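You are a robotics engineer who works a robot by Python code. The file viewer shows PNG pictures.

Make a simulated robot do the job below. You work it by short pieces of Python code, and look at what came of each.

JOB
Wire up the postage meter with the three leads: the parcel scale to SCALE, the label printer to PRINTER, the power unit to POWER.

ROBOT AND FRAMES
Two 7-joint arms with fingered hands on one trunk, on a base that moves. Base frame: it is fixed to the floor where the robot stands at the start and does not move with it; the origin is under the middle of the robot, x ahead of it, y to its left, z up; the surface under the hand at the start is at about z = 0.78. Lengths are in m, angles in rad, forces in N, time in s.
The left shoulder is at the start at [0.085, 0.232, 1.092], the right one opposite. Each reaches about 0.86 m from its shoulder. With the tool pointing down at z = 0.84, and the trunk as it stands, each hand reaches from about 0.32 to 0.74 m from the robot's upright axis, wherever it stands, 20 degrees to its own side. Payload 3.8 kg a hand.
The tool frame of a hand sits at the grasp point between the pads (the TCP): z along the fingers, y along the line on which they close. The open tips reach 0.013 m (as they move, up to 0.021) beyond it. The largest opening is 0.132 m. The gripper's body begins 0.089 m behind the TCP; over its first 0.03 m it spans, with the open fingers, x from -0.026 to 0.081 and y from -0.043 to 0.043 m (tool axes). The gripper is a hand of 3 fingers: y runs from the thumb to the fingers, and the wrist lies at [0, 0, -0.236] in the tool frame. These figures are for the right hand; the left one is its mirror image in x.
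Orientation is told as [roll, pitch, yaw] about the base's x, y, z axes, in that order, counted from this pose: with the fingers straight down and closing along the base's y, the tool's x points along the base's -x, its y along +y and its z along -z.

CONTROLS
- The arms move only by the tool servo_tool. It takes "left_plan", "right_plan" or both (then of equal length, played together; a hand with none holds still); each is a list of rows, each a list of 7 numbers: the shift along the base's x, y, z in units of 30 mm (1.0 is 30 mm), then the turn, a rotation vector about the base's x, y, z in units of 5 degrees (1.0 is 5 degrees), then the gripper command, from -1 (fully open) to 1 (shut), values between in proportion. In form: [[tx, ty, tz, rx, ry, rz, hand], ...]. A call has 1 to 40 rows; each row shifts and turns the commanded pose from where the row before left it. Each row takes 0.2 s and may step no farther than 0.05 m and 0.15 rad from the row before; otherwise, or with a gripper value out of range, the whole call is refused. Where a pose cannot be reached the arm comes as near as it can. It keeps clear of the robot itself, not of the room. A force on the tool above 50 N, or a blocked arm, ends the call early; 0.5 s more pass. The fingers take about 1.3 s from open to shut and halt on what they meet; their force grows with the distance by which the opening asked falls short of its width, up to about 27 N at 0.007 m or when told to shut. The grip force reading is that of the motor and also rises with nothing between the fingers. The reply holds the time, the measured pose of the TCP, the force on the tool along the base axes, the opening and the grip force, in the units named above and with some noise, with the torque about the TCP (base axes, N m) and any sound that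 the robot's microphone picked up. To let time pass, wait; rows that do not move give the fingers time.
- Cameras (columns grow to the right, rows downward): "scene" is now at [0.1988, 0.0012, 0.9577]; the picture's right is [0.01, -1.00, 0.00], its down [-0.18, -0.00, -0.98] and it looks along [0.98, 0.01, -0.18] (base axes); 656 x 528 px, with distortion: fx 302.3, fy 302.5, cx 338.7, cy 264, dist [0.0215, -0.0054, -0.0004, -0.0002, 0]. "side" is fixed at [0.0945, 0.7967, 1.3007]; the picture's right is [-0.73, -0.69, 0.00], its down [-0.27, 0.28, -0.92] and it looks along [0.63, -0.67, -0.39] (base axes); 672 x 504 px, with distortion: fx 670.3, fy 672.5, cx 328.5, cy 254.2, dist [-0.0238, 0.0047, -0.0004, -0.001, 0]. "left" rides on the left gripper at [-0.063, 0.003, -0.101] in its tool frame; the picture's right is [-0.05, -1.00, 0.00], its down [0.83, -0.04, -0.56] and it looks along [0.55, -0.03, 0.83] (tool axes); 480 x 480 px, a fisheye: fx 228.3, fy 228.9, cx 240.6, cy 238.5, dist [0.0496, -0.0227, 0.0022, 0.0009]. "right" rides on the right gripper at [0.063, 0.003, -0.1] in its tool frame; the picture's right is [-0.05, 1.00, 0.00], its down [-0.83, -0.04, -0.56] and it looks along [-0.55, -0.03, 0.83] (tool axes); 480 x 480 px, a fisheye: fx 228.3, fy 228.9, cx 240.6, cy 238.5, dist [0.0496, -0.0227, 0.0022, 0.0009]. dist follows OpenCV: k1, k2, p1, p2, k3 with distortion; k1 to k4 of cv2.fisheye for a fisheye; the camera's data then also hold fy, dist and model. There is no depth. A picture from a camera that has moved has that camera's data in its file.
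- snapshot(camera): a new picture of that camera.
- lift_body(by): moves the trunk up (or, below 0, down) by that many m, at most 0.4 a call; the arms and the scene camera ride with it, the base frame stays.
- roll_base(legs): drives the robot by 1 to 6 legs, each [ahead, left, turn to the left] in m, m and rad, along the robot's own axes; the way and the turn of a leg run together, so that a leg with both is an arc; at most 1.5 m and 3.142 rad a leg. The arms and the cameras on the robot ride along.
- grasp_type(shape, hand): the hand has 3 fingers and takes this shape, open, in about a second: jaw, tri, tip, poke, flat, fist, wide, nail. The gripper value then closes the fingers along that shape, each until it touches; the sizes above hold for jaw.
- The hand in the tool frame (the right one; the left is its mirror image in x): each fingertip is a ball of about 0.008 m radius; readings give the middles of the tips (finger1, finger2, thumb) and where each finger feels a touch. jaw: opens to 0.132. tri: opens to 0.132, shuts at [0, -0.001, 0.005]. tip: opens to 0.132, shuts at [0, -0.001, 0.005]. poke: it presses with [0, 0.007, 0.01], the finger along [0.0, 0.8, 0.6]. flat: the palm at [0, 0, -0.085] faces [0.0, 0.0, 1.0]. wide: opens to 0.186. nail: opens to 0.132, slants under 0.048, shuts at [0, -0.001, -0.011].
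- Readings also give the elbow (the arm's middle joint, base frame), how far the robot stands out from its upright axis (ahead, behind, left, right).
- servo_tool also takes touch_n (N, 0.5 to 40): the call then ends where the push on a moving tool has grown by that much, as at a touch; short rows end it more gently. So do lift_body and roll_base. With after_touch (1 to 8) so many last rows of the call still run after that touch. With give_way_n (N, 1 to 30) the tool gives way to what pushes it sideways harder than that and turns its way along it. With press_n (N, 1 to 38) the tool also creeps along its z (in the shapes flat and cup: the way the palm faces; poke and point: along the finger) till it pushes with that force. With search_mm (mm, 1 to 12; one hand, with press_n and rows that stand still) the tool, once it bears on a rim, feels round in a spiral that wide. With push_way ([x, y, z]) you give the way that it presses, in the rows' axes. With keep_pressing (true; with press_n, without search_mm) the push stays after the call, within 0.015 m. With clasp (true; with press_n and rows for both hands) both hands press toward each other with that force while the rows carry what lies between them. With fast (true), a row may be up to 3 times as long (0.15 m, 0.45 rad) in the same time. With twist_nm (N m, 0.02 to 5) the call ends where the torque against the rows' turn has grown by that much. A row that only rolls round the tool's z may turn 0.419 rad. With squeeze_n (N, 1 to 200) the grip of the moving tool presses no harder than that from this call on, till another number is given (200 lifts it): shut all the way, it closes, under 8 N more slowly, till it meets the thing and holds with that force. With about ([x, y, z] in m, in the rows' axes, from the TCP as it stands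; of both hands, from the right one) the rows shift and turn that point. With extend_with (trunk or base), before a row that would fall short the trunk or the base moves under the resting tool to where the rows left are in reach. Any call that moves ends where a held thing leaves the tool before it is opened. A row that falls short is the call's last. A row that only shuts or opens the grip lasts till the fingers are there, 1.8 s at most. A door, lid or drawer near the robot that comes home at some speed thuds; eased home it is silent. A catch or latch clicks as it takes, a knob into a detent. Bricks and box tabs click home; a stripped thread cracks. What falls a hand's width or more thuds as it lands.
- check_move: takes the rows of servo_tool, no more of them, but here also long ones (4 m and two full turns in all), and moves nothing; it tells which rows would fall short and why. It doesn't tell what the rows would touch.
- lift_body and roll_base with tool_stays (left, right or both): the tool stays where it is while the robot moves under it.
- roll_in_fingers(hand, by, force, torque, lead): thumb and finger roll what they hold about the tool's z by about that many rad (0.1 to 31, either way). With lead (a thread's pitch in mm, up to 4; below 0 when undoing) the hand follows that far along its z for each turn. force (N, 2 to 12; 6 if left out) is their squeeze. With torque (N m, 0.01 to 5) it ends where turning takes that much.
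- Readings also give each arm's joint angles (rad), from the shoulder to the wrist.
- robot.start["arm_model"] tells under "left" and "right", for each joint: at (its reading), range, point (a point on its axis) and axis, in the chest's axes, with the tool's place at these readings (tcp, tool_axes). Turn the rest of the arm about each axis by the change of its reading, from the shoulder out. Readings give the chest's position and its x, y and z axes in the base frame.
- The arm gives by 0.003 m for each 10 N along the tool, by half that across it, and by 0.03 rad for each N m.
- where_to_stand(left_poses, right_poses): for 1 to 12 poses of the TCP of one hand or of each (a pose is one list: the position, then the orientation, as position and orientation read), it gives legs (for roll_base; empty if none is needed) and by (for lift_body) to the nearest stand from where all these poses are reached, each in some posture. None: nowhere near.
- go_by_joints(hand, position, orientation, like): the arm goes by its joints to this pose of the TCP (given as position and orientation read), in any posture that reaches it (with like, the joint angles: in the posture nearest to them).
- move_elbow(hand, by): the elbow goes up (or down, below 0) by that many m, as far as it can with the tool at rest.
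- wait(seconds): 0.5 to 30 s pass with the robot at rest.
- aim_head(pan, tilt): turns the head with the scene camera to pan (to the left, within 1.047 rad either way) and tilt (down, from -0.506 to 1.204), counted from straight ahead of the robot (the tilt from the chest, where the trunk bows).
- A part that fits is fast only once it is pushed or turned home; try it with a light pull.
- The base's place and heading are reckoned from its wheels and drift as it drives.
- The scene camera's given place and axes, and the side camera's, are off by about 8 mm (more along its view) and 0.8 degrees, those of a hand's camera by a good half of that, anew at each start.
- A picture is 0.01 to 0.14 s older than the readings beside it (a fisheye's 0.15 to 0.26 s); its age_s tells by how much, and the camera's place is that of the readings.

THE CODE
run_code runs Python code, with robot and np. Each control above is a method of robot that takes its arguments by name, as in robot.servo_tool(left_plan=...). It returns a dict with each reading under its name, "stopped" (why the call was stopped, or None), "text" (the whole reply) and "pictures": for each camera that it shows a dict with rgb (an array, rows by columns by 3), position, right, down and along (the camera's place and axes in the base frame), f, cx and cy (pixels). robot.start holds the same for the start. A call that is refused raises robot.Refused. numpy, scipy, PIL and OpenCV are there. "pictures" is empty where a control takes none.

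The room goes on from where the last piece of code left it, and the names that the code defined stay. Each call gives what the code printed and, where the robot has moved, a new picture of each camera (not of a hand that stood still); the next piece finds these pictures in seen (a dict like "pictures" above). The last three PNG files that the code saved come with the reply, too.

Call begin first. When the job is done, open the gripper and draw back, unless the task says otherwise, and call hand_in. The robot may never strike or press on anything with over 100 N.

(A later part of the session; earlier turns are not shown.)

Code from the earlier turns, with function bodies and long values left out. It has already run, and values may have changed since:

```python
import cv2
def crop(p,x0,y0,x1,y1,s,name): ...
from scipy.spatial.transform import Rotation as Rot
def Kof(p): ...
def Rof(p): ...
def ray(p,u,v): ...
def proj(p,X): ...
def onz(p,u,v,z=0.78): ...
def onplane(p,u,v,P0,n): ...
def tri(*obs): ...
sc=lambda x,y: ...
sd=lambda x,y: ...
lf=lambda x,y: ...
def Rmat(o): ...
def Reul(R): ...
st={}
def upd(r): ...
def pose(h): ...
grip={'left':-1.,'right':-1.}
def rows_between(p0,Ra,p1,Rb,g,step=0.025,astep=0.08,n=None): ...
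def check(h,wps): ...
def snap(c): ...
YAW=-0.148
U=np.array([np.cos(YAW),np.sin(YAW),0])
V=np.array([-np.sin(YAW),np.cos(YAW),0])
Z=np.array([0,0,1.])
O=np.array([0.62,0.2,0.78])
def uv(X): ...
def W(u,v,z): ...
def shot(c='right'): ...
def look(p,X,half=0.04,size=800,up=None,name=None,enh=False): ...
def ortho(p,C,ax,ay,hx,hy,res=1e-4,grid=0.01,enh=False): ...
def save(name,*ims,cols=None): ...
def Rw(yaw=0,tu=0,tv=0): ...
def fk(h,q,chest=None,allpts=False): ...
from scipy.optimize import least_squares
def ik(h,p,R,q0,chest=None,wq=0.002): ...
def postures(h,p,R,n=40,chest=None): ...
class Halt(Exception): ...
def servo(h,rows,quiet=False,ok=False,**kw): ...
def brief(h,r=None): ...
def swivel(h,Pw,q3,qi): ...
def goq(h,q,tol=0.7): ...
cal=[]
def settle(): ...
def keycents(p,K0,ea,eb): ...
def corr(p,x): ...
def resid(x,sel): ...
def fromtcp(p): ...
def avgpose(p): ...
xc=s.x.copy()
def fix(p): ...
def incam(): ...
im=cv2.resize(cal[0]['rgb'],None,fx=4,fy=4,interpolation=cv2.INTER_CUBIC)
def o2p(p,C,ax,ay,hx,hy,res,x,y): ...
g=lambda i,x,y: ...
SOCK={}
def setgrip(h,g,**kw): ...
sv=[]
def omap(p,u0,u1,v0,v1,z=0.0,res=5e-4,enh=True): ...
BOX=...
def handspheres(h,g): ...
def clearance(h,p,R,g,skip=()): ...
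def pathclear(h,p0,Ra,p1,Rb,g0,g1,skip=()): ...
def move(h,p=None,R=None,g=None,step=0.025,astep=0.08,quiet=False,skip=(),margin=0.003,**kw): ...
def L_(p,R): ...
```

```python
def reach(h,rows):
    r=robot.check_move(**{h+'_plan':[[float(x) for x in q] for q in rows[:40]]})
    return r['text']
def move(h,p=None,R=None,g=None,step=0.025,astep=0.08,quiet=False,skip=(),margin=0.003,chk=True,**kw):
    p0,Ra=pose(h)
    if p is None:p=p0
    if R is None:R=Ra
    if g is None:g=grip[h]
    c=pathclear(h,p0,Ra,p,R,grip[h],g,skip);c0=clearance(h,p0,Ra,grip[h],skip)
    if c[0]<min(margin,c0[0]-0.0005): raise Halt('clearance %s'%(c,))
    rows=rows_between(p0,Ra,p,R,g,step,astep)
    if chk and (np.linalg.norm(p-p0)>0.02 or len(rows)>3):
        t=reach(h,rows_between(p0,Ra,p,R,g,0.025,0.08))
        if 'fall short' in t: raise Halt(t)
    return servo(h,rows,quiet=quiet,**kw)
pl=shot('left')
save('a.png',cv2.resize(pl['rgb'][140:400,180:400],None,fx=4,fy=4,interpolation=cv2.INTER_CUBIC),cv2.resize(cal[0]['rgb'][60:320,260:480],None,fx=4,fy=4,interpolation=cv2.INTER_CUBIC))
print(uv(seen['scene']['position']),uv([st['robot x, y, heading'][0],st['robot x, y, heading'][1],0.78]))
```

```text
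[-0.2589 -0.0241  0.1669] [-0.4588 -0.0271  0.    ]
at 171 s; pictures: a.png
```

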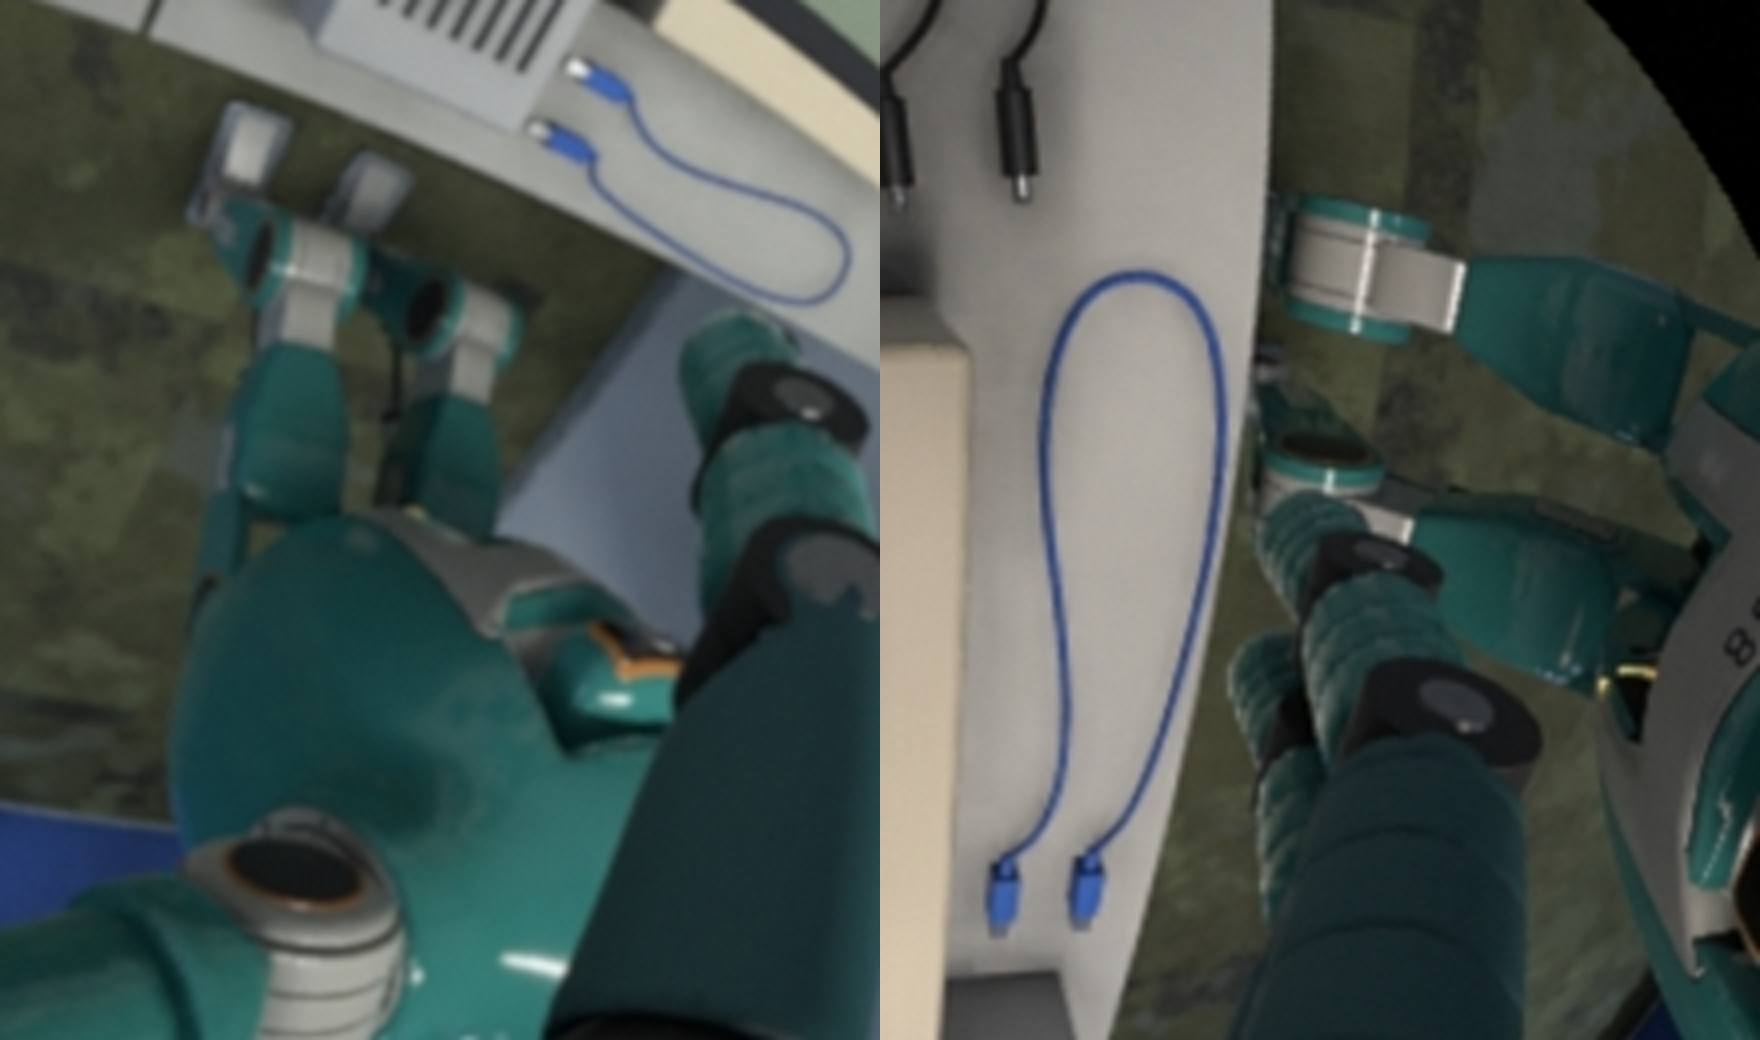

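```python
A=lambda x,y:(pl,180+x/4,140+y/4);B=lambda x,y:(cal[0],260+(x-880)/4,60+y/4)
for n,o in dict(kneeR=[A(490,300),B(1330,270)],thighR=[A(455,395),B(1462,297)],belly=[A(540,560),B(1720,800)]).items():
    X,e=tri(*o);print(n,uv(X),e)
cp,ca=np.array(st['chest position']),np.array(st['chest axes']).T
ql=np.array(st['left_joint angles']);print(ql)
for d in (0.06,0.1,0.13):
  for yaw,tu,tv in((-np.pi/2,-0.25,-0.3),(np.pi/2,-0.15,-0.3)):
    Rp=Rw(yaw,tu,tv)
    for pos in (W(0.325,0.1,0.17),W(0.325,0.1,0.04),W(0.325,-0.08,0.04)):
        q,e=ik('left',pos,Rp,np.array([2.0,0.6,-1.4,1.0,-1.4,1.5,-0.5-yaw*0.8]),(cp+U*d,ca));print(d,round(yaw,1),uv(pos),q.round(2),round(e,4),uv(fk('left',q,(cp+U*d,ca),True)[2][3]).round(2),clearance('left',pos,Rp,0,('table',))[:2])
```

```text
kneeR [-0.3292 -0.1244 -0.3384] [0.0081 0.0081]
thighR [-0.425  -0.1239 -0.2916] [0.0039 0.0039]
belly [-0.3112  0.0099  0.0987] [0.0154 0.0154]
[ 2.92   1.775 -1.894  1.625 -1.014  2.016 -0.677]
0.06 -1.6 [0.325 0.1   0.17 ] [ 2.02  0.82 -1.24  0.98 -1.49  1.31 -2.54] 0.0001 [-0.    0.3   0.35] (np.float64(0.060347224632360745), 'scale')
0.06 -1.6 [0.325 0.1   0.04 ] [ 1.84  0.78 -1.32  1.   -1.54  1.09 -2.53] 0.0001 [-0.    0.31  0.29] (np.float64(0.00779169503807637), 'scale')
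0.06 -1.6 [ 0.325 -0.08   0.04 ] [ 1.98  0.27 -1.38  0.5  -1.52  1.09 -2.49] 0.0003 [0.   0.13 0.29] (np.float64(-0.07013762017410105), 'scale')
0.06 1.6 [0.325 0.1   0.17 ] [ 2.12  0.79 -1.42  0.96 -1.44  1.3   0.63] 0.0001 [-0.    0.28  0.37] (np.float64(0.05883601319604021), 'scale')
0.06 1.6 [0.325 0.1   0.04 ] [ 1.89  0.75 -1.39  0.99 -1.58  1.12  0.67] 0.0001 [0.   0.29 0.3 ] (np.float64(-0.001106664280840896), 'printer')
0.06 1.6 [ 0.325 -0.08   0.04 ] [ 2.04  0.09 -1.46  0.17 -1.46  1.15  0.52] 0.0006 [-0.02  0.08  0.29] (np.float64(-0.0704200755833059), 'scale')
0.1 -1.6 [0.325 0.1   0.17 ] [ 1.99  0.95 -1.23  1.26 -1.51  1.3  -2.38] 0.0001 [0.02 0.34 0.35] (np.float64(0.060347224632360745), 'scale')
0.1 -1.6 [0.325 0.1   0.04 ] [ 1.83  0.91 -1.36  1.28 -1.58  1.05 -2.36] 0.0001 [0.02 0.34 0.3 ] (np.float64(0.00779169503807637), 'scale')
0.1 -1.6 [ 0.325 -0.08   0.04 ] [ 1.97  0.46 -1.44  0.95 -1.6   1.06 -2.2 ] 0.0001 [0.05 0.19 0.3 ] (np.float64(-0.07013762017410105), 'scale')
0.1 1.6 [0.325 0.1   0.17 ] [ 2.09  0.92 -1.39  1.24 -1.49  1.31  0.8 ] 0.0001 [0.03 0.32 0.37] (np.float64(0.05883601319604021), 'scale')
0.1 1.6 [0.325 0.1   0.04 ] [ 1.8   0.85 -1.26  1.27 -1.73  1.19  0.83] 0.0001 [0.03 0.33 0.28] (np.float64(-0.001106664280840896), 'printer')
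0.1 1.6 [ 0.325 -0.08   0.04 ] [ 1.97  0.38 -1.37  0.87 -1.71  1.18  0.94] 0.0001 [0.05 0.17 0.29] (np.float64(-0.0704200755833059), 'scale')
0.13 -1.6 [0.325 0.1   0.17 ] [ 1.97  1.02 -1.22  1.43 -1.53  1.3  -2.27] 0.0001 [0.04 0.36 0.35] (np.float64(0.060347224632360745), 'scale')
0.13 -1.6 [0.325 0.1   0.04 ] [ 1.84  0.99 -1.4   1.45 -1.61  1.02 -2.24] 0.0001 [0.04 0.36 0.31] (np.float64(0.00779169503807637), 'scale')
0.13 -1.6 [ 0.325 -0.08   0.04 ] [ 1.98  0.53 -1.48  1.16 -1.64  1.04 -2.05] 0.0001 [0.08 0.22 0.31] (np.float64(-0.07013762017410105), 'scale')
0.13 1.6 [0.325 0.1   0.17 ] [ 2.07  0.99 -1.35  1.42 -1.53  1.32  0.9 ] 0.0001 [0.05 0.35 0.37] (np.float64(0.05883601319604021), 'scale')
0.13 1.6 [0.325 0.1   0.04 ] [ 1.72  0.9  -1.16  1.44 -1.82  1.26  0.93] 0.0001 [0.05 0.35 0.27] (np.float64(-0.001106664280840896), 'printer')
0.13 1.6 [ 0.325 -0.08   0.04 ] [ 1.88  0.44 -1.23  1.09 -1.89  1.28  1.07] 0.0001 [0.08 0.2  0.27] (np.float64(-0.0704200755833059), 'scale')
at 171 s; pictures: none, as the robot has not moved
```

```python
r=move('left',W(0.08,0.33,0.33),Rw(-0.3,0,-0.15))
r=move('right',W(0.0,-0.36,0.22),Rw(0.0))
r=upd(robot.roll_base(legs=[[0.10,0,0]]));brief('left',r);print(st['robot x, y, heading'])
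def pushR(h,yaw0,tu,tv,g,lead):
    w=np.interp(g,[-1,1],[0.074,0.008])
    f=lambda y:(Rw(y[0],tu,tv)@np.array([lead,2*w,0]))@V
    y=least_squares(f,[yaw0]).x[0];return Rw(y,tu,tv),y
Rp,y_=pushR('left',-np.pi/2,-0.33,-0.3,0.2,-0.012);print(y_)
r=move('left',W(0.26,0.13,0.24),Rw(-1.0,-0.2,-0.3),g=0.2)
r=move('left',W(0.325,0.11,0.15),Rp)
print(st['left_joint angles'],uv(st['left_elbow']))
```

```text
left uvz [0.0793 0.3291 0.3287] ori [ 0.042 -0.14  -0.311] Fuvz [-0.1683 -0.2273 -0.1   ] w 0.1318 gf 0.1 t 173.6
right uvz [-0.0015 -0.3623  0.2202] ori [-0.002  0.007 -0.007] Fuvz [ 0.1978  0.0295 -0.5   ] w 0.1314 gf 0.1 t 174.7
left uvz [0.1802 0.3317 0.3285] ori [ 0.042 -0.14  -0.307] Fuvz [ 0.9891  0.1475 -0.7   ] w 0.1318 gf 0.0 t 176.2
[0.2634, 0.231, -0.146]
-1.4495092697708627
left uvz [0.2585 0.1279 0.2403] ori [ 0.151 -0.326 -1.027] Fuvz [-0.5093  0.0252  0.2   ] w 0.0524 gf 0.1 t 178.6
left uvz [0.3233 0.1121 0.1487] ori [ 0.269 -0.361 -1.497] Fuvz [-0.1284  0.1831  0.    ] w 0.0522 gf 0.0 t 180.3
[2.119, 1.035, -1.567, 1.299, -1.239, 1.045, -2.34] [0.0072 0.357  0.3781]
at 180 s; pictures: scene, right, left, side
```

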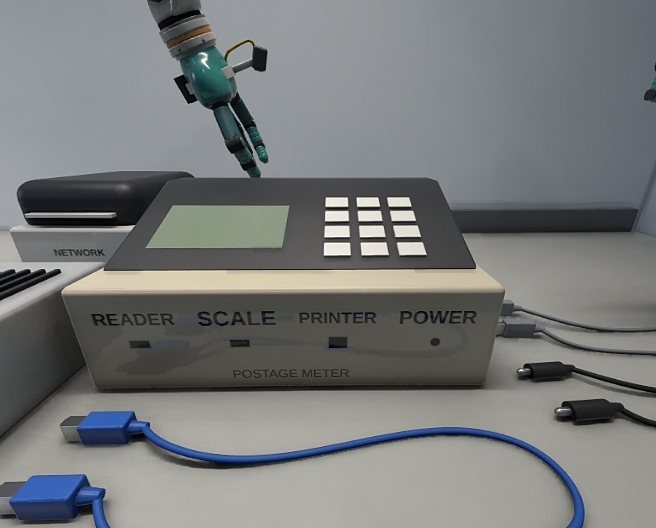

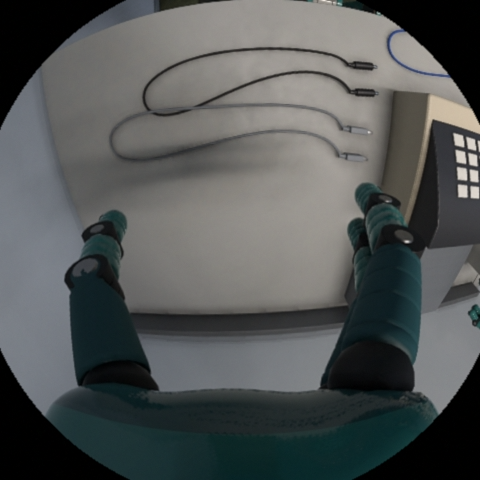

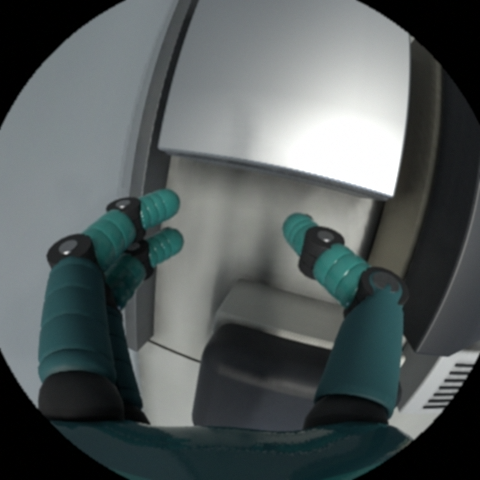

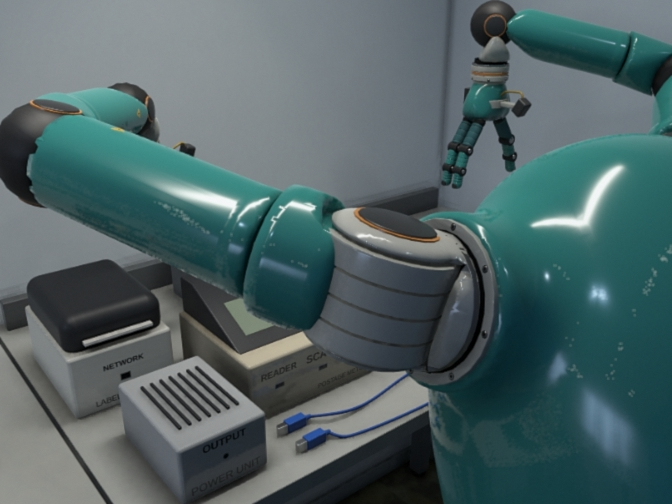

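```python
print(clearance('left',W(0.325,0.10,0.045),Rp,0.2))
r=move('left',W(0.325,0.103,0.10),Rp,touch_n=5)
r=move('left',W(0.325,0.10,0.042),Rp,touch_n=5)
r=move('left',W(0.325,0.075,0.042),Rp,skip=('scale',),step=0.005,touch_n=3,ok=True)
r=move('left',pose('left')[0]-0.02*V,Rp,skip=('scale',),step=0.005,touch_n=25,ok=True)
settle();brief('left')
```

```text
(np.float64(0.009445026128353667), 'printer', array([ 0.038,  0.   , -0.125]))
left uvz [0.3268 0.1031 0.1005] ori [ 0.269 -0.361 -1.495] Fuvz [-0.4798 -0.1726 -0.2   ] w 0.0522 gf 0.1 t 182.7
left uvz [0.3258 0.099  0.0422] ori [ 0.269 -0.363 -1.506] Fuvz [ 0.4546 -0.3366  0.    ] w 0.0522 gf 0.0 t 185.5
left uvz [0.3248 0.0902 0.0425] ori [ 0.269 -0.356 -1.507] Fuvz [0.5891 0.7956 1.1   ] w 0.0523 gf 0.1 t 186.8 STOPPED: stopped in row 4 (left hand): the force on the tool changed by as much as was asked; the commanded pose now lies on the row's line, as far along as the tool got | left_touch: [-, -, [-0.0059, -0.0388, 0.012]] | stopped in row 4 (left hand): the force on the tool changed by as much as was asked; the commanded pose now lies on the row's line, as far along as the tool got
left uvz [0.3239 0.082  0.0413] ori [ 0.265 -0.342 -1.496] Fuvz [-1.9619 17.9064  2.9   ] w 0.0528 gf 0.1 t 188.1 | left_touch: [[-0.0152, 0.0348, 0.0127], -, [-0.0053, -0.0375, 0.0128]]
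left uvz [0.3241 0.0803 0.0446] ori [ 0.267 -0.345 -1.493] Fuvz [-0.7725 15.3539  2.2   ] w 0.0514 gf 0.0 t 188.8
at 189 s; pictures: scene, left, side
```

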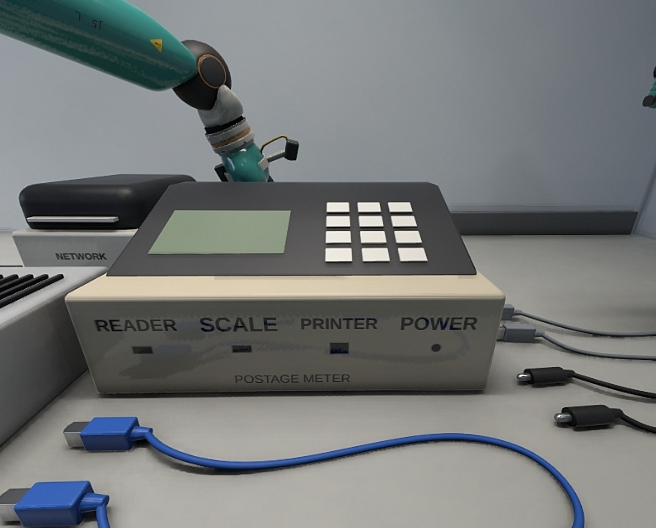

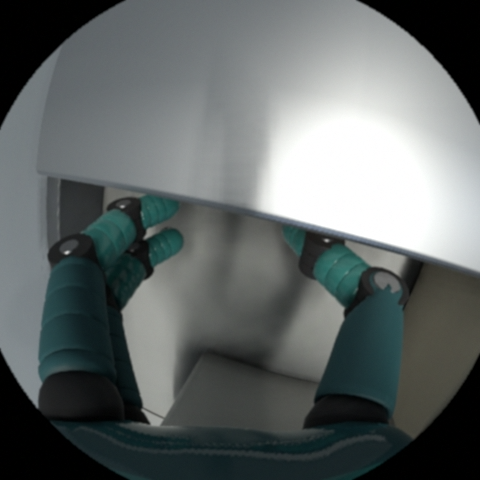

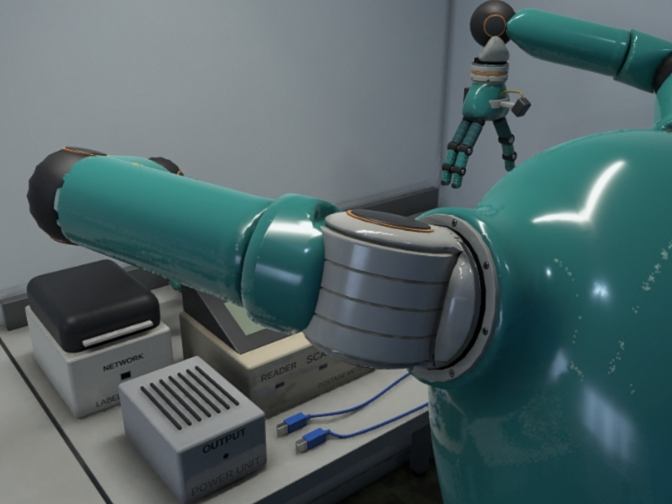

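```python
print(r['text'])
r=move('right',W(0.2,-0.40,0.2),Rw(0.9))
settle();p=fix(shot());brief('left')
save('a.png',omap(p,0.1,0.5,-0.3,0.0))
```

```text
clock: 188.1
left_position: [0.9524, 0.2333, 0.8213]
left_orientation: [0.265, -0.342, -1.644]
left_ft_force: [0.7, 18.0, 2.9]
left_wrist_torque: [0.23, 0.04, -0.35]
left_gripper_width: 0.0528
left_finger_force: 0.1
left_shape: jaw
left_fingertips: [[-0.0125, 0.0346, 0.0051], [0.0119, 0.0341, 0.0046], [-0.0002, -0.0333, 0.0044]]
left_touch: [[-0.0152, 0.0348, 0.0127], -, [-0.0053, -0.0375, 0.0128]]
left_joint angles: [1.96, 0.894, -1.613, 1.257, -1.358, 0.881, -2.276]
left_elbow: [0.6967, 0.5206, 1.1104]
right_position: [0.6666, -0.1702, 1.0005]
right_orientation: [-0.004, 0.007, -0.153]
right_ft_force: [0.0, 0.0, 1.3]
right_wrist_torque: [-0.01, 0.0, 0.0]
right_gripper_width: 0.1314
right_finger_force: 0.1
right_shape: jaw
right_fingertips: [[0.0121, 0.0737, 0.0049], [-0.0124, 0.0738, 0.0049], [-0.0002, -0.0747, 0.0045]]
right_joint angles: [1.862, 1.621, -1.042, 1.876, 1.876, -1.782, -0.808]
right_elbow: [0.4127, -0.3143, 1.1663]
left joints allow a turn about the tool's z of: [0.698, -5.76]
trunk travel left (down, up): [-0.383, 0.098]
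robot x, y, heading: [0.2638, 0.231, -0.146]
stands out: [0.737, 0.28, 0.431, 0.583]
chest position: [0.3005, 0.2246, 1.0833]
chest axes: [[0.8908, -0.1315, -0.4349], [0.1453, 0.9894, -0.0015], [0.4305, -0.0618, 0.9005]]
head pan, tilt: [0.0, 0.353]
right uvz [ 0.2007 -0.401   0.2005] ori [-0.001  0.001  0.896] Fuvz [-0.1536 -0.3262 -0.3   ] w 0.1314 gf 0.0 t 192.3 | left_touch: [[-0.0172, 0.0342, 0.0129], -, [-0.0058, -0.0394, 0.0133]]
left uvz [0.3244 0.0801 0.0442] ori [ 0.269 -0.345 -1.495] Fuvz [-0.5496 15.8927  1.9   ] w 0.0536 gf 0.0 t 192.8
at 193 s; pictures: scene, right, side, a.png
```

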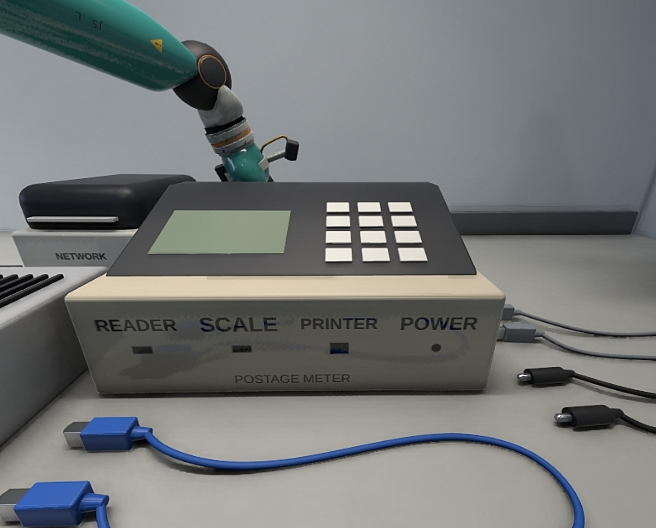

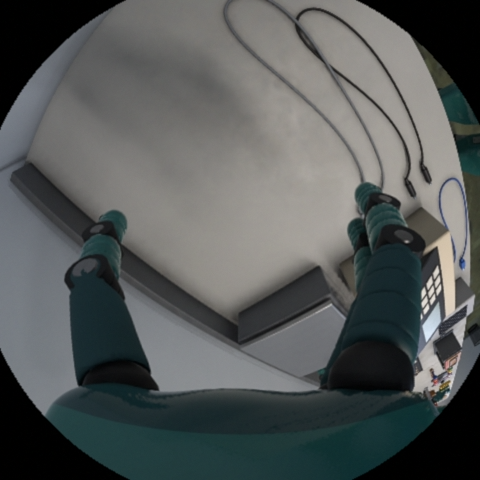

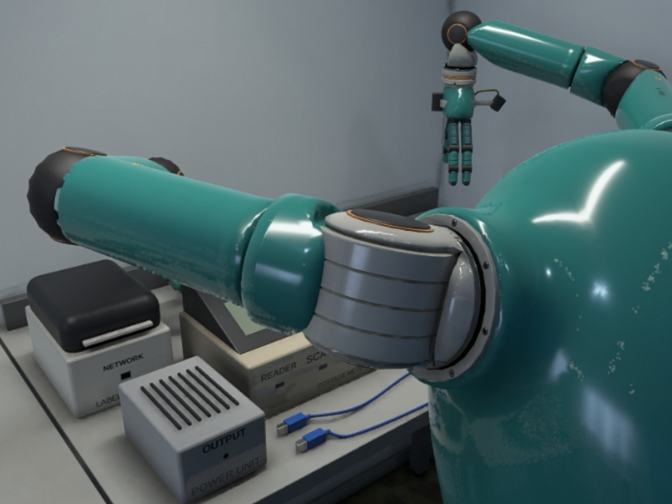

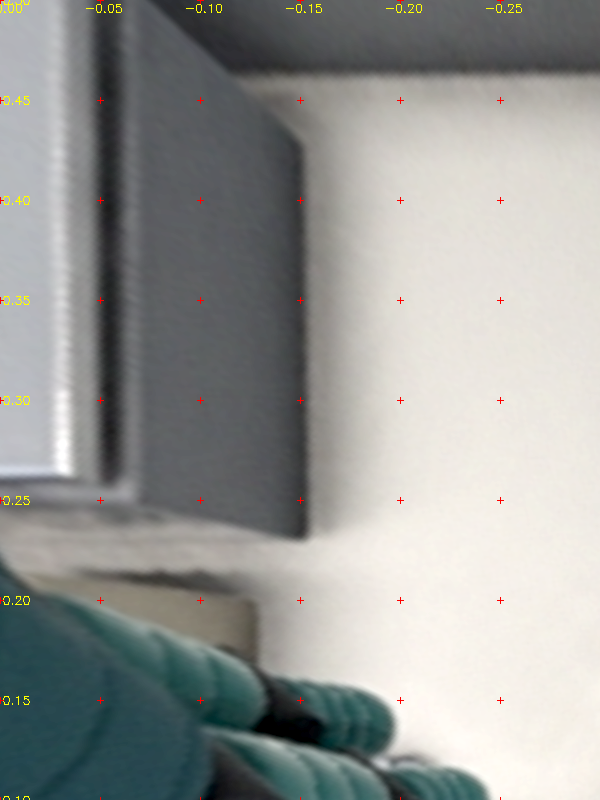

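```python
r=move('right',W(0.12,-0.42,0.2),Rw(0.7))
for i in range(2):
    r=move('left',W(0.325,uv(pose('left')[0])[1]-0.035,0.042),Rp,skip=('scale',),step=0.005,touch_n=14,ok=True)
    if r['stopped']:break
settle();p=fix(shot());brief('left')
save('a.png',omap(p,0.1,0.5,-0.35,0.0))
```

```text
right uvz [ 0.1197 -0.4197  0.1992] ori [0.001 0.002 0.702] Fuvz [ 0.9344 -0.164  -0.5   ] w 0.1314 gf 0.0 t 194.1 | left_touch: [[-0.0161, 0.0354, 0.0134], -, [-0.0056, -0.0387, 0.0139]]
left uvz [0.3264 0.0465 0.0398] ori [ 0.268 -0.359 -1.49 ] Fuvz [-0.7603 17.9845  2.2   ] w 0.0541 gf 0.1 t 196.4 | left_touch: [[-0.0163, 0.0359, 0.014], -, [-0.0049, -0.04, 0.0136]]
left uvz [0.3264 0.0114 0.0391] ori [ 0.271 -0.358 -1.493] Fuvz [ 1.5127 16.3013 -2.    ] w 0.0524 gf 0.1 t 198.5 | left_touch: [[-0.0163, 0.0348, 0.0143], -, [-0.0047, -0.0388, 0.0137]]
left uvz [0.3265 0.0092 0.0398] ori [ 0.273 -0.362 -1.491] Fuvz [ 1.2628 13.2308 -1.4   ] w 0.0526 gf 0.1 t 199.1
at 199 s; pictures: scene, right, left, side, a.png
```

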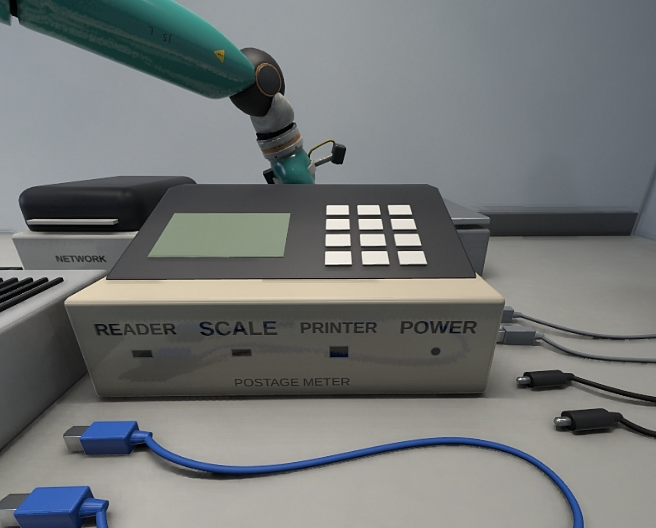

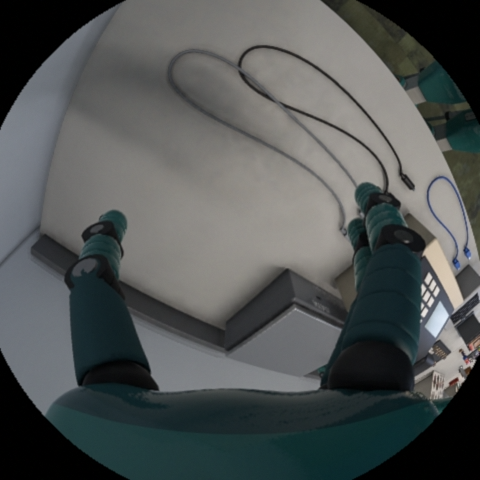

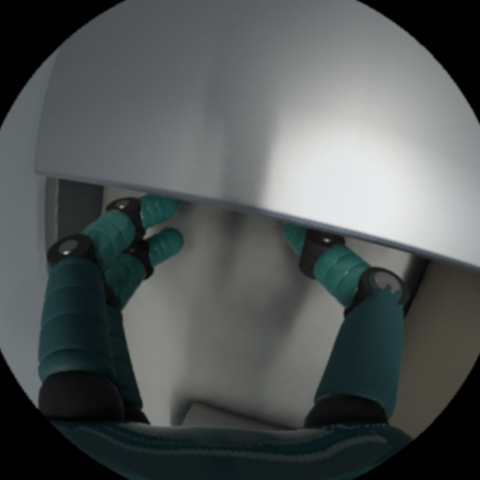

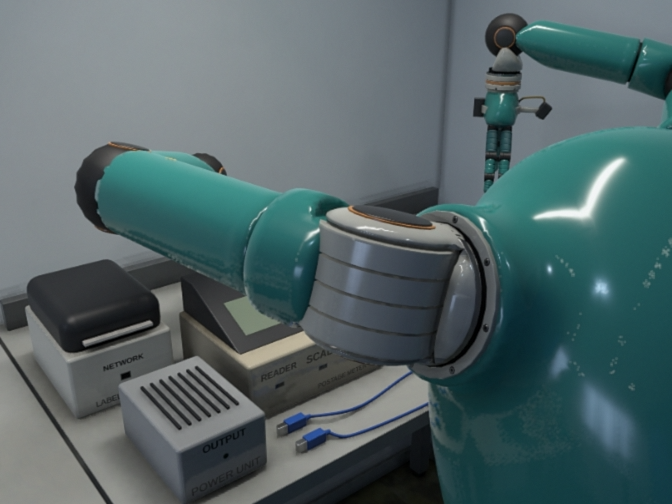

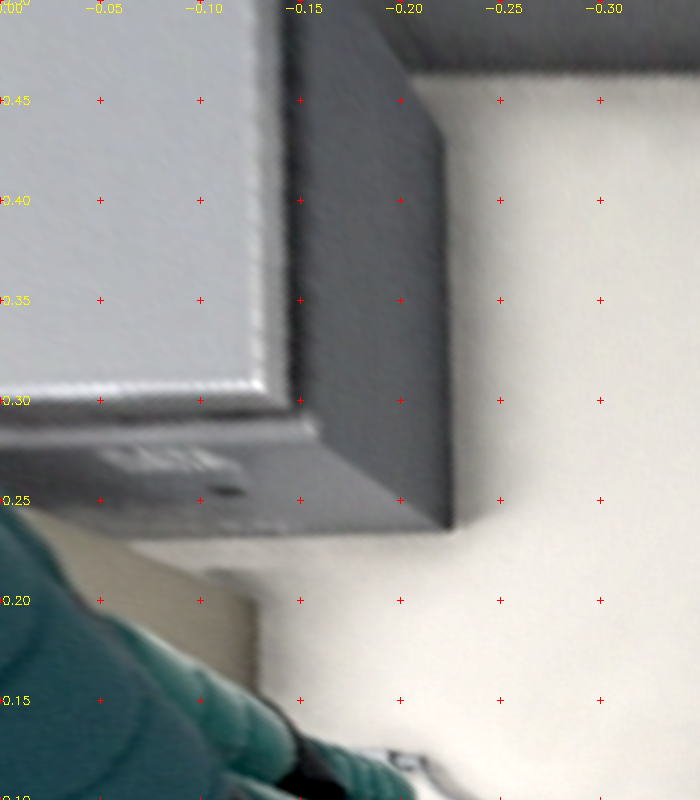

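```python
for i in range(2):
    r=move('left',W(0.327,uv(pose('left')[0])[1]-0.038,0.042),Rp,skip=('scale',),step=0.005,touch_n=14,ok=True)
    if r['stopped']:break
vv=uv(pose('left')[0])[1]
BOX['scale']=[0.228,0.44,vv-0.015-0.22,vv-0.012,0.09]
r=move('left',W(0.327,vv+0.025,0.045),Rp,skip=('scale',))
r=move('left',W(0.32,vv+0.05,0.21),Rp)
r=move('left',W(0.2,0.2,0.3),Rw(-0.8,-0.1,-0.3))
r=move('left',W(0.15,0.33,0.33),Rw(-0.3,0,-0.15))
r=move('right',W(0.16,-0.26,0.10),Rw(0,0,-0.3))
settle();p=fix(shot())
save('a.png',omap(p,0.1,0.5,-0.4,-0.05))
```

```text
left uvz [ 0.3253 -0.0296  0.0415] ori [ 0.268 -0.362 -1.501] Fuvz [-0.2877 10.0676 -4.4   ] w 0.0526 gf 0.1 t 201.2 | left_touch: [[-0.0162, 0.0331, 0.013], -, [-0.0047, -0.0395, 0.0142]]
left uvz [ 0.3275 -0.0662  0.0425] ori [ 0.271 -0.356 -1.505] Fuvz [ 0.0144 16.179  -0.8   ] w 0.0517 gf 0.0 t 203.4 | left_touch: [[-0.016, 0.0353, 0.0139], -, [-0.0038, -0.0379, 0.0146]]
left uvz [ 0.3259 -0.052   0.047 ] ori [ 0.268 -0.372 -1.499] Fuvz [-0.4902 -0.7808 -1.2   ] w 0.0533 gf 0.2 t 204.4
left uvz [ 0.3194 -0.0139  0.211 ] ori [ 0.27  -0.366 -1.501] Fuvz [-0.4988  0.6334  0.6   ] w 0.0533 gf 0.0 t 206.4
left uvz [0.1994 0.1984 0.3013] ori [ 0.148 -0.279 -0.817] Fuvz [ 0.0442 -0.2967  1.    ] w 0.0533 gf 0.0 t 209.0
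left uvz [0.1529 0.3313 0.3294] ori [ 0.047 -0.143 -0.312] Fuvz [ 0.7071  0.0043 -1.7   ] w 0.0533 gf 0.1 t 210.8
right uvz [ 0.1605 -0.2581  0.0998] ori [-0.003 -0.304 -0.006] Fuvz [-0.341   0.2525  0.    ] w 0.1314 gf 0.0 t 214.1
at 215 s; pictures: scene, right, left, side, a.png
```

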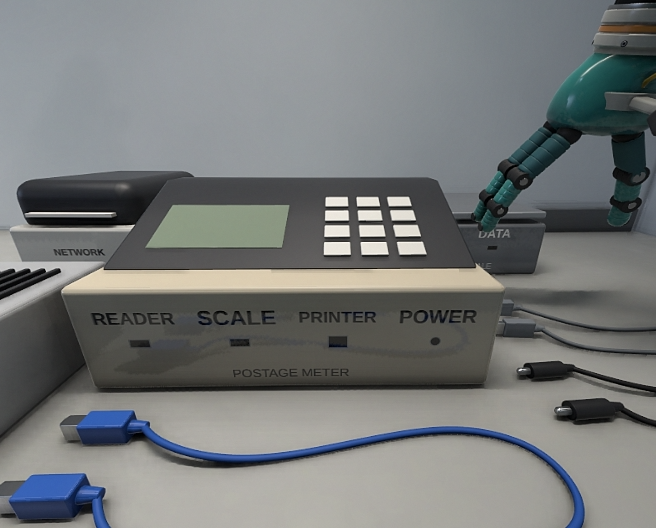

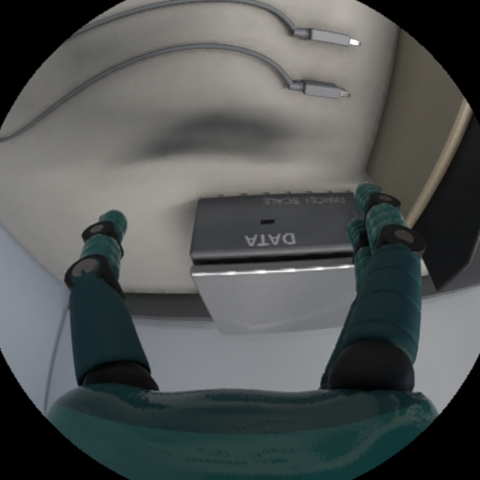

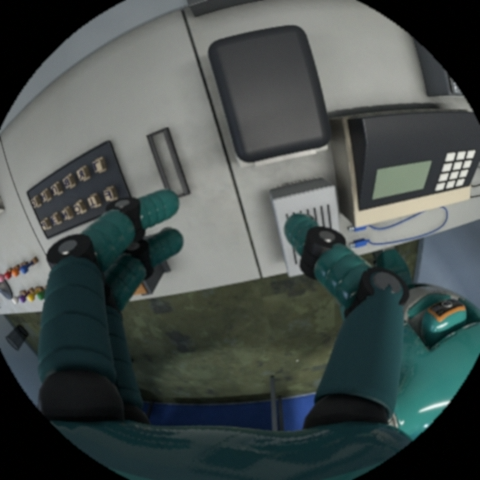

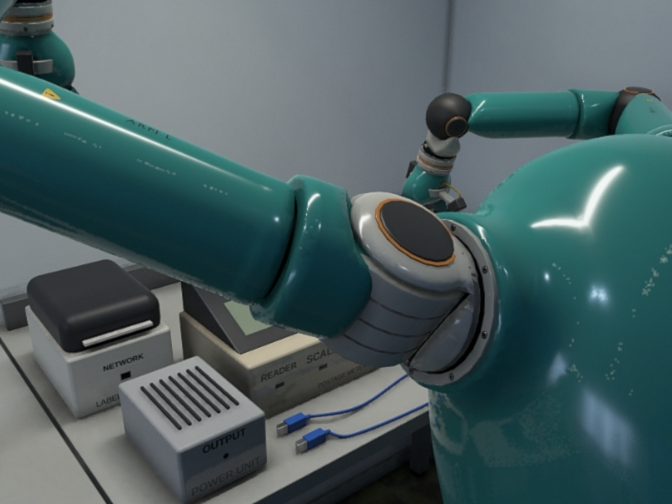

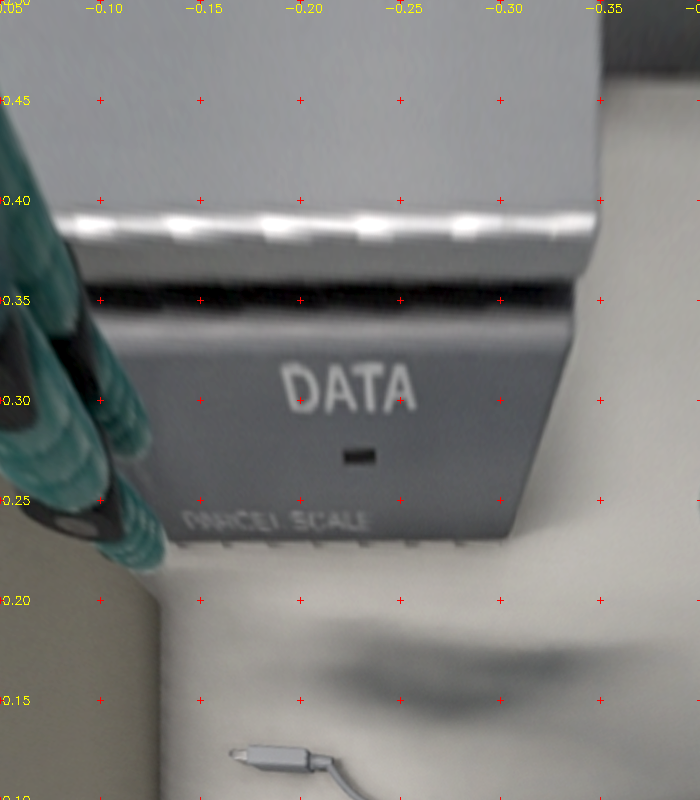

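```python
KEY0=uv(xc[6:9]);KEA=np.array([U,V,Z])@xc[9:12];KEB=np.array([U,V,Z])@xc[12:15]
SOCKW={k:uv(v) for k,v in SOCK.items()}
def anchor(ps,apply=True):
    """fit shift and turn of the meter's keypad against the bench frame"""
    global O,U,V,YAW
    x=np.zeros(4)
    def keys(x):
        Rz=Rot.from_rotvec([0,0,x[3]]).as_matrix();B=Rz@np.array([U,V,Z]).T
        return O+x[0]*U+x[1]*V+x[2]*Z+B@KEY0,B@KEA,B@KEB
    for it in range(3):
        ob=[keycents(p,*keys(x))[0] for p in ps]
        def f(x):
            k,a,b=keys(x);return np.concatenate([(proj(p,[k+i*a+j*b for i,j in o])-np.array(list(o.values()))).ravel() for p,o in zip(ps,ob)])
        s=least_squares(f,x,loss='soft_l1',f_scale=0.5,x_scale=0.001);x=s.x
    print('keypad shift',x,'rms',np.sqrt(np.mean(s.fun**2)).round(2),[len(o) for o in ob])
    if apply:
        O=O+x[0]*U+x[1]*V;YAW+=x[3];U=np.array([np.cos(YAW),np.sin(YAW),0]);V=np.array([-np.sin(YAW),np.cos(YAW),0])
    return x
BOX['scale']=[0.228,0.44,-0.31,-0.08,0.09]
r=move('right',W(0.12,-0.24,0.21),Rw(0.8))
ps=[]
for pos,R in [(W(0.07,-0.12,0.20),Rw(np.pi/2)),(W(0.08,-0.06,0.19),Rw(0.3))]:
    r=move('right',pos,R);settle();ps.append(fix(shot()))
anchor(ps)
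Rq,y_=pushR('right',0,0,-0.35,0.2,0) 
w_=np.interp(0.2,[-1,1],[0.074,0.008])
y_=least_squares(lambda y:(Rw(y[0],0,-0.35)@np.array([-0.012,2*w_,0]))@U,[0.]).x[0];Rq=Rw(y_,0,-0.35);print(y_)
r=move('right',W(0.15,-0.225,0.2),Rq,g=0.2)
r=move('right',W(0.195,-0.225,0.03),Rq)
settle();p=fix(shot())
save('a.png',omap(p,0.1,0.5,-0.4,-0.05))
```

```text
right uvz [ 0.1197 -0.2396  0.2115] ori [0.002 0.    0.806] Fuvz [-0.7366  0.1935 -0.9   ] w 0.1314 gf 0.0 t 217.3
right uvz [ 0.0682 -0.1188  0.1992] ori [-0.002  0.001  1.57 ] Fuvz [-0.5787 -0.1874 -0.1   ] w 0.1314 gf 0.1 t 219.8
right uvz [ 0.0812 -0.0609  0.1906] ori [-0.001  0.003  0.304] Fuvz [ 0.0989  0.0147 -0.9   ] w 0.1314 gf 0.1 t 223.7
keypad shift [ 0.0022  0.0025 -0.0001 -0.0025] rms 0.31 [12, 8]
0.17268148986198686
right uvz [ 0.1494 -0.2256  0.2007] ori [-0.059  -0.351   0.1765] Fuvz [-0.776  -0.2188 -0.1   ] w 0.0513 gf 0.1 t 226.3
right uvz [ 0.1953 -0.2242  0.0274] ori [-0.061  -0.343   0.1845] Fuvz [-0.0689 -0.2127  0.    ] w 0.0525 gf 0.1 t 228.4
at 229 s; pictures: scene, right, side, a.png
```

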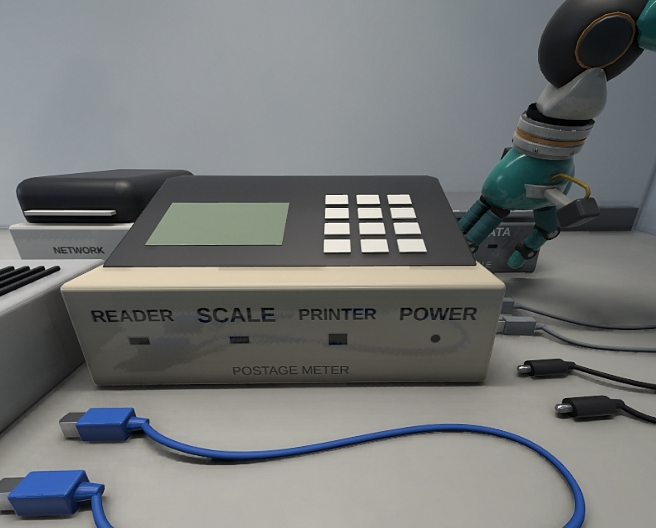

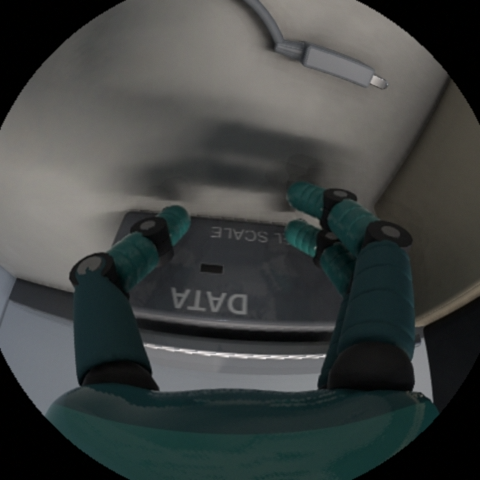

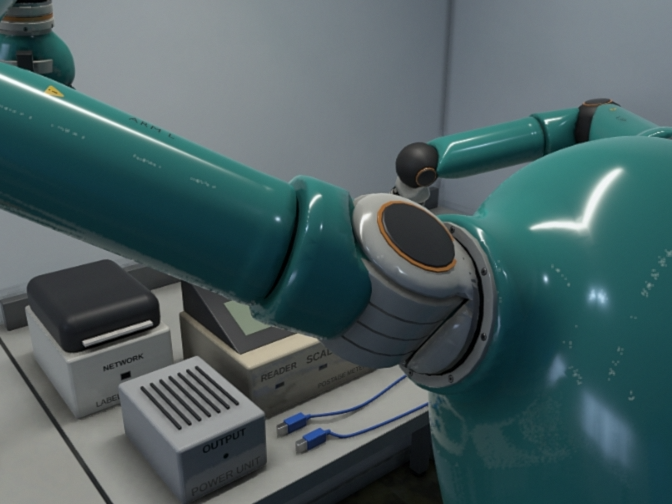

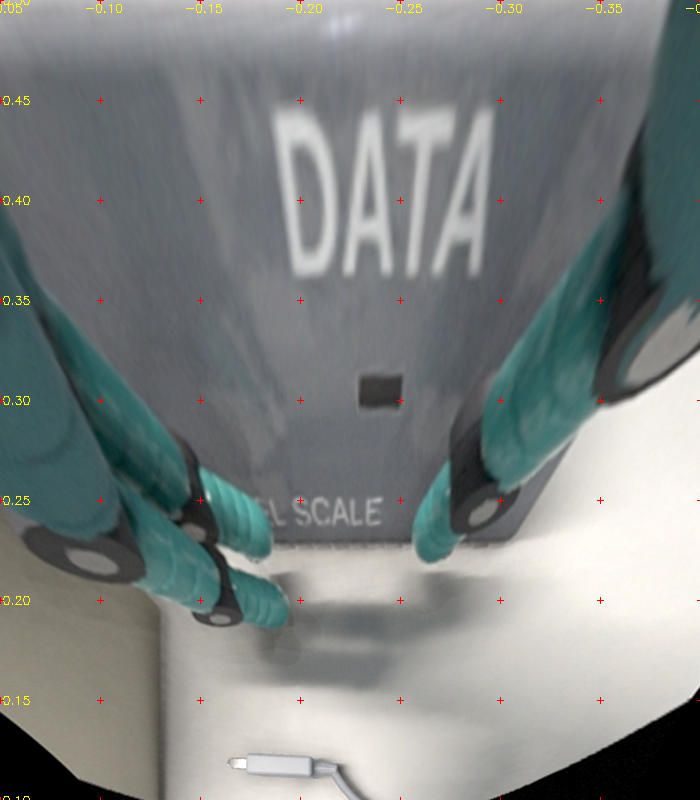

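```python
def tipsW(h):
    p,R=pose(h);return np.array([uv(p+R@np.array(t)) for t in st[h+'_fingertips']])
r=move('right',W(0.195,-0.225,0.008),Rq,skip=('table',),step=0.002,touch_n=2.5,ok=True);settle();brief('right');print(tipsW('right'))
r=move('right',W(0.195,-0.225,0.028),Rq,skip=('table',))
r=move('right',W(0.222,-0.222,0.028),Rq,skip=('scale',),step=0.004,touch_n=3,ok=True);print(tipsW('right'))
for i in range(6):
    r=move('right',W(uv(pose('right')[0])[0]+0.008,-0.222,0.028),Rq,skip=('scale',),step=0.002,touch_n=22,ok=True)
    if r['stopped'] or np.array(st['right_ft_force'])@U<-24: break
print(tipsW('right'))
```

```text
right uvz [ 0.1948 -0.2252  0.0223] ori [-0.061  -0.345   0.1845] Fuvz [-0.4972 -1.3903  1.6   ] w 0.0527 gf 0.1 t 230.7 STOPPED: stopped in row 7 (right hand): the force on the tool changed by as much as was asked; the commanded pose now lies on the row's line, as far along as the tool got | right_touch: [[0.0163, 0.0334, 0.0137], -, -] | stopped in row 7 (right hand): the force on the tool changed by as much as was asked; the commanded pose now lies on the row's line, as far along as the tool got
right uvz [ 0.1949 -0.2251  0.0224] ori [-0.061  -0.345   0.1845] Fuvz [-0.761  -0.3177  2.    ] w 0.0527 gf 0.0 t 231.2
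[[ 0.1802 -0.1939  0.0123]
 [ 0.2017 -0.1898  0.0193]
 [ 0.2023 -0.2597  0.0208]]
right uvz [ 0.1963 -0.2244  0.0248] ori [-0.062  -0.343   0.1835] Fuvz [-0.1738  0.4794 -1.    ] w 0.053 gf 0.0 t 231.8
right uvz [ 0.2074 -0.2233  0.029 ] ori [-0.062  -0.343   0.1815] Fuvz [-1.3603  0.2994  0.4   ] w 0.052 gf 0.0 t 233.4 STOPPED: stopped in row 6 (right hand): the force on the tool changed by as much as was asked; the commanded pose now lies on the row's line, as far along as the tool got | right_touch: [-, -, [-0.0061, -0.0395, 0.0145]] | stopped in row 6 (right hand): the force on the tool changed by as much as was asked; the commanded pose now lies on the row's line, as far along as the tool got
[[ 0.1925 -0.1921  0.0184]
 [ 0.2144 -0.188   0.0259]
 [ 0.2148 -0.258   0.0274]]
right uvz [ 0.2079 -0.2229  0.0285] ori [-0.061  -0.333   0.1795] Fuvz [-16.5562  -2.2075   5.1   ] w 0.0532 gf 0.2 t 234.7 | right_touch: [-, [-0.0161, 0.0341, 0.0137], [-0.0047, -0.0392, 0.0138]]
right uvz [ 0.2178 -0.2216  0.0282] ori [-0.062  -0.342   0.1895] Fuvz [-18.4047  -2.6901   5.4   ] w 0.0518 gf 0.0 t 236.2 | right_touch: [-, [-0.016, 0.0344, 0.0152], [-0.0045, -0.0403, 0.0139]]
right uvz [ 0.2251 -0.2224  0.0274] ori [-0.065  -0.348   0.1915] Fuvz [-16.4723  -2.0936   4.3   ] w 0.0537 gf 0.1 t 237.7 | right_touch: [-, [-0.0154, 0.0353, 0.0145], [-0.0055, -0.0397, 0.014]]
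right uvz [ 0.2317 -0.221   0.0269] ori [-0.06   -0.344   0.1885] Fuvz [-18.9201  -1.9592   1.4   ] w 0.0531 gf 0.1 t 239.2 | right_touch: [-, [-0.0153, 0.0361, 0.0152], [-0.0049, -0.0393, 0.0141]]
right uvz [ 0.2398 -0.2225  0.0268] ori [-0.068  -0.34    0.1885] Fuvz [-18.4291   0.1382  -1.    ] w 0.0528 gf 0.1 t 240.7 | right_touch: [-, [-0.0162, 0.0374, 0.0136], [-0.005, -0.0391, 0.0134]]
right uvz [ 0.2413 -0.2201  0.026 ] ori [-0.052  -0.334   0.1745] Fuvz [-30.4766   1.5476  -2.    ] w 0.0538 gf 0.1 t 242.2 | right_touch: [-, [-0.0163, 0.0383, 0.0156], [-0.0047, -0.0381, 0.013]]
[[ 0.2264 -0.1887  0.0158]
 [ 0.2488 -0.1814  0.0232]
 [ 0.2476 -0.2548  0.026 ]]
at 242 s; pictures: scene, right, side
```

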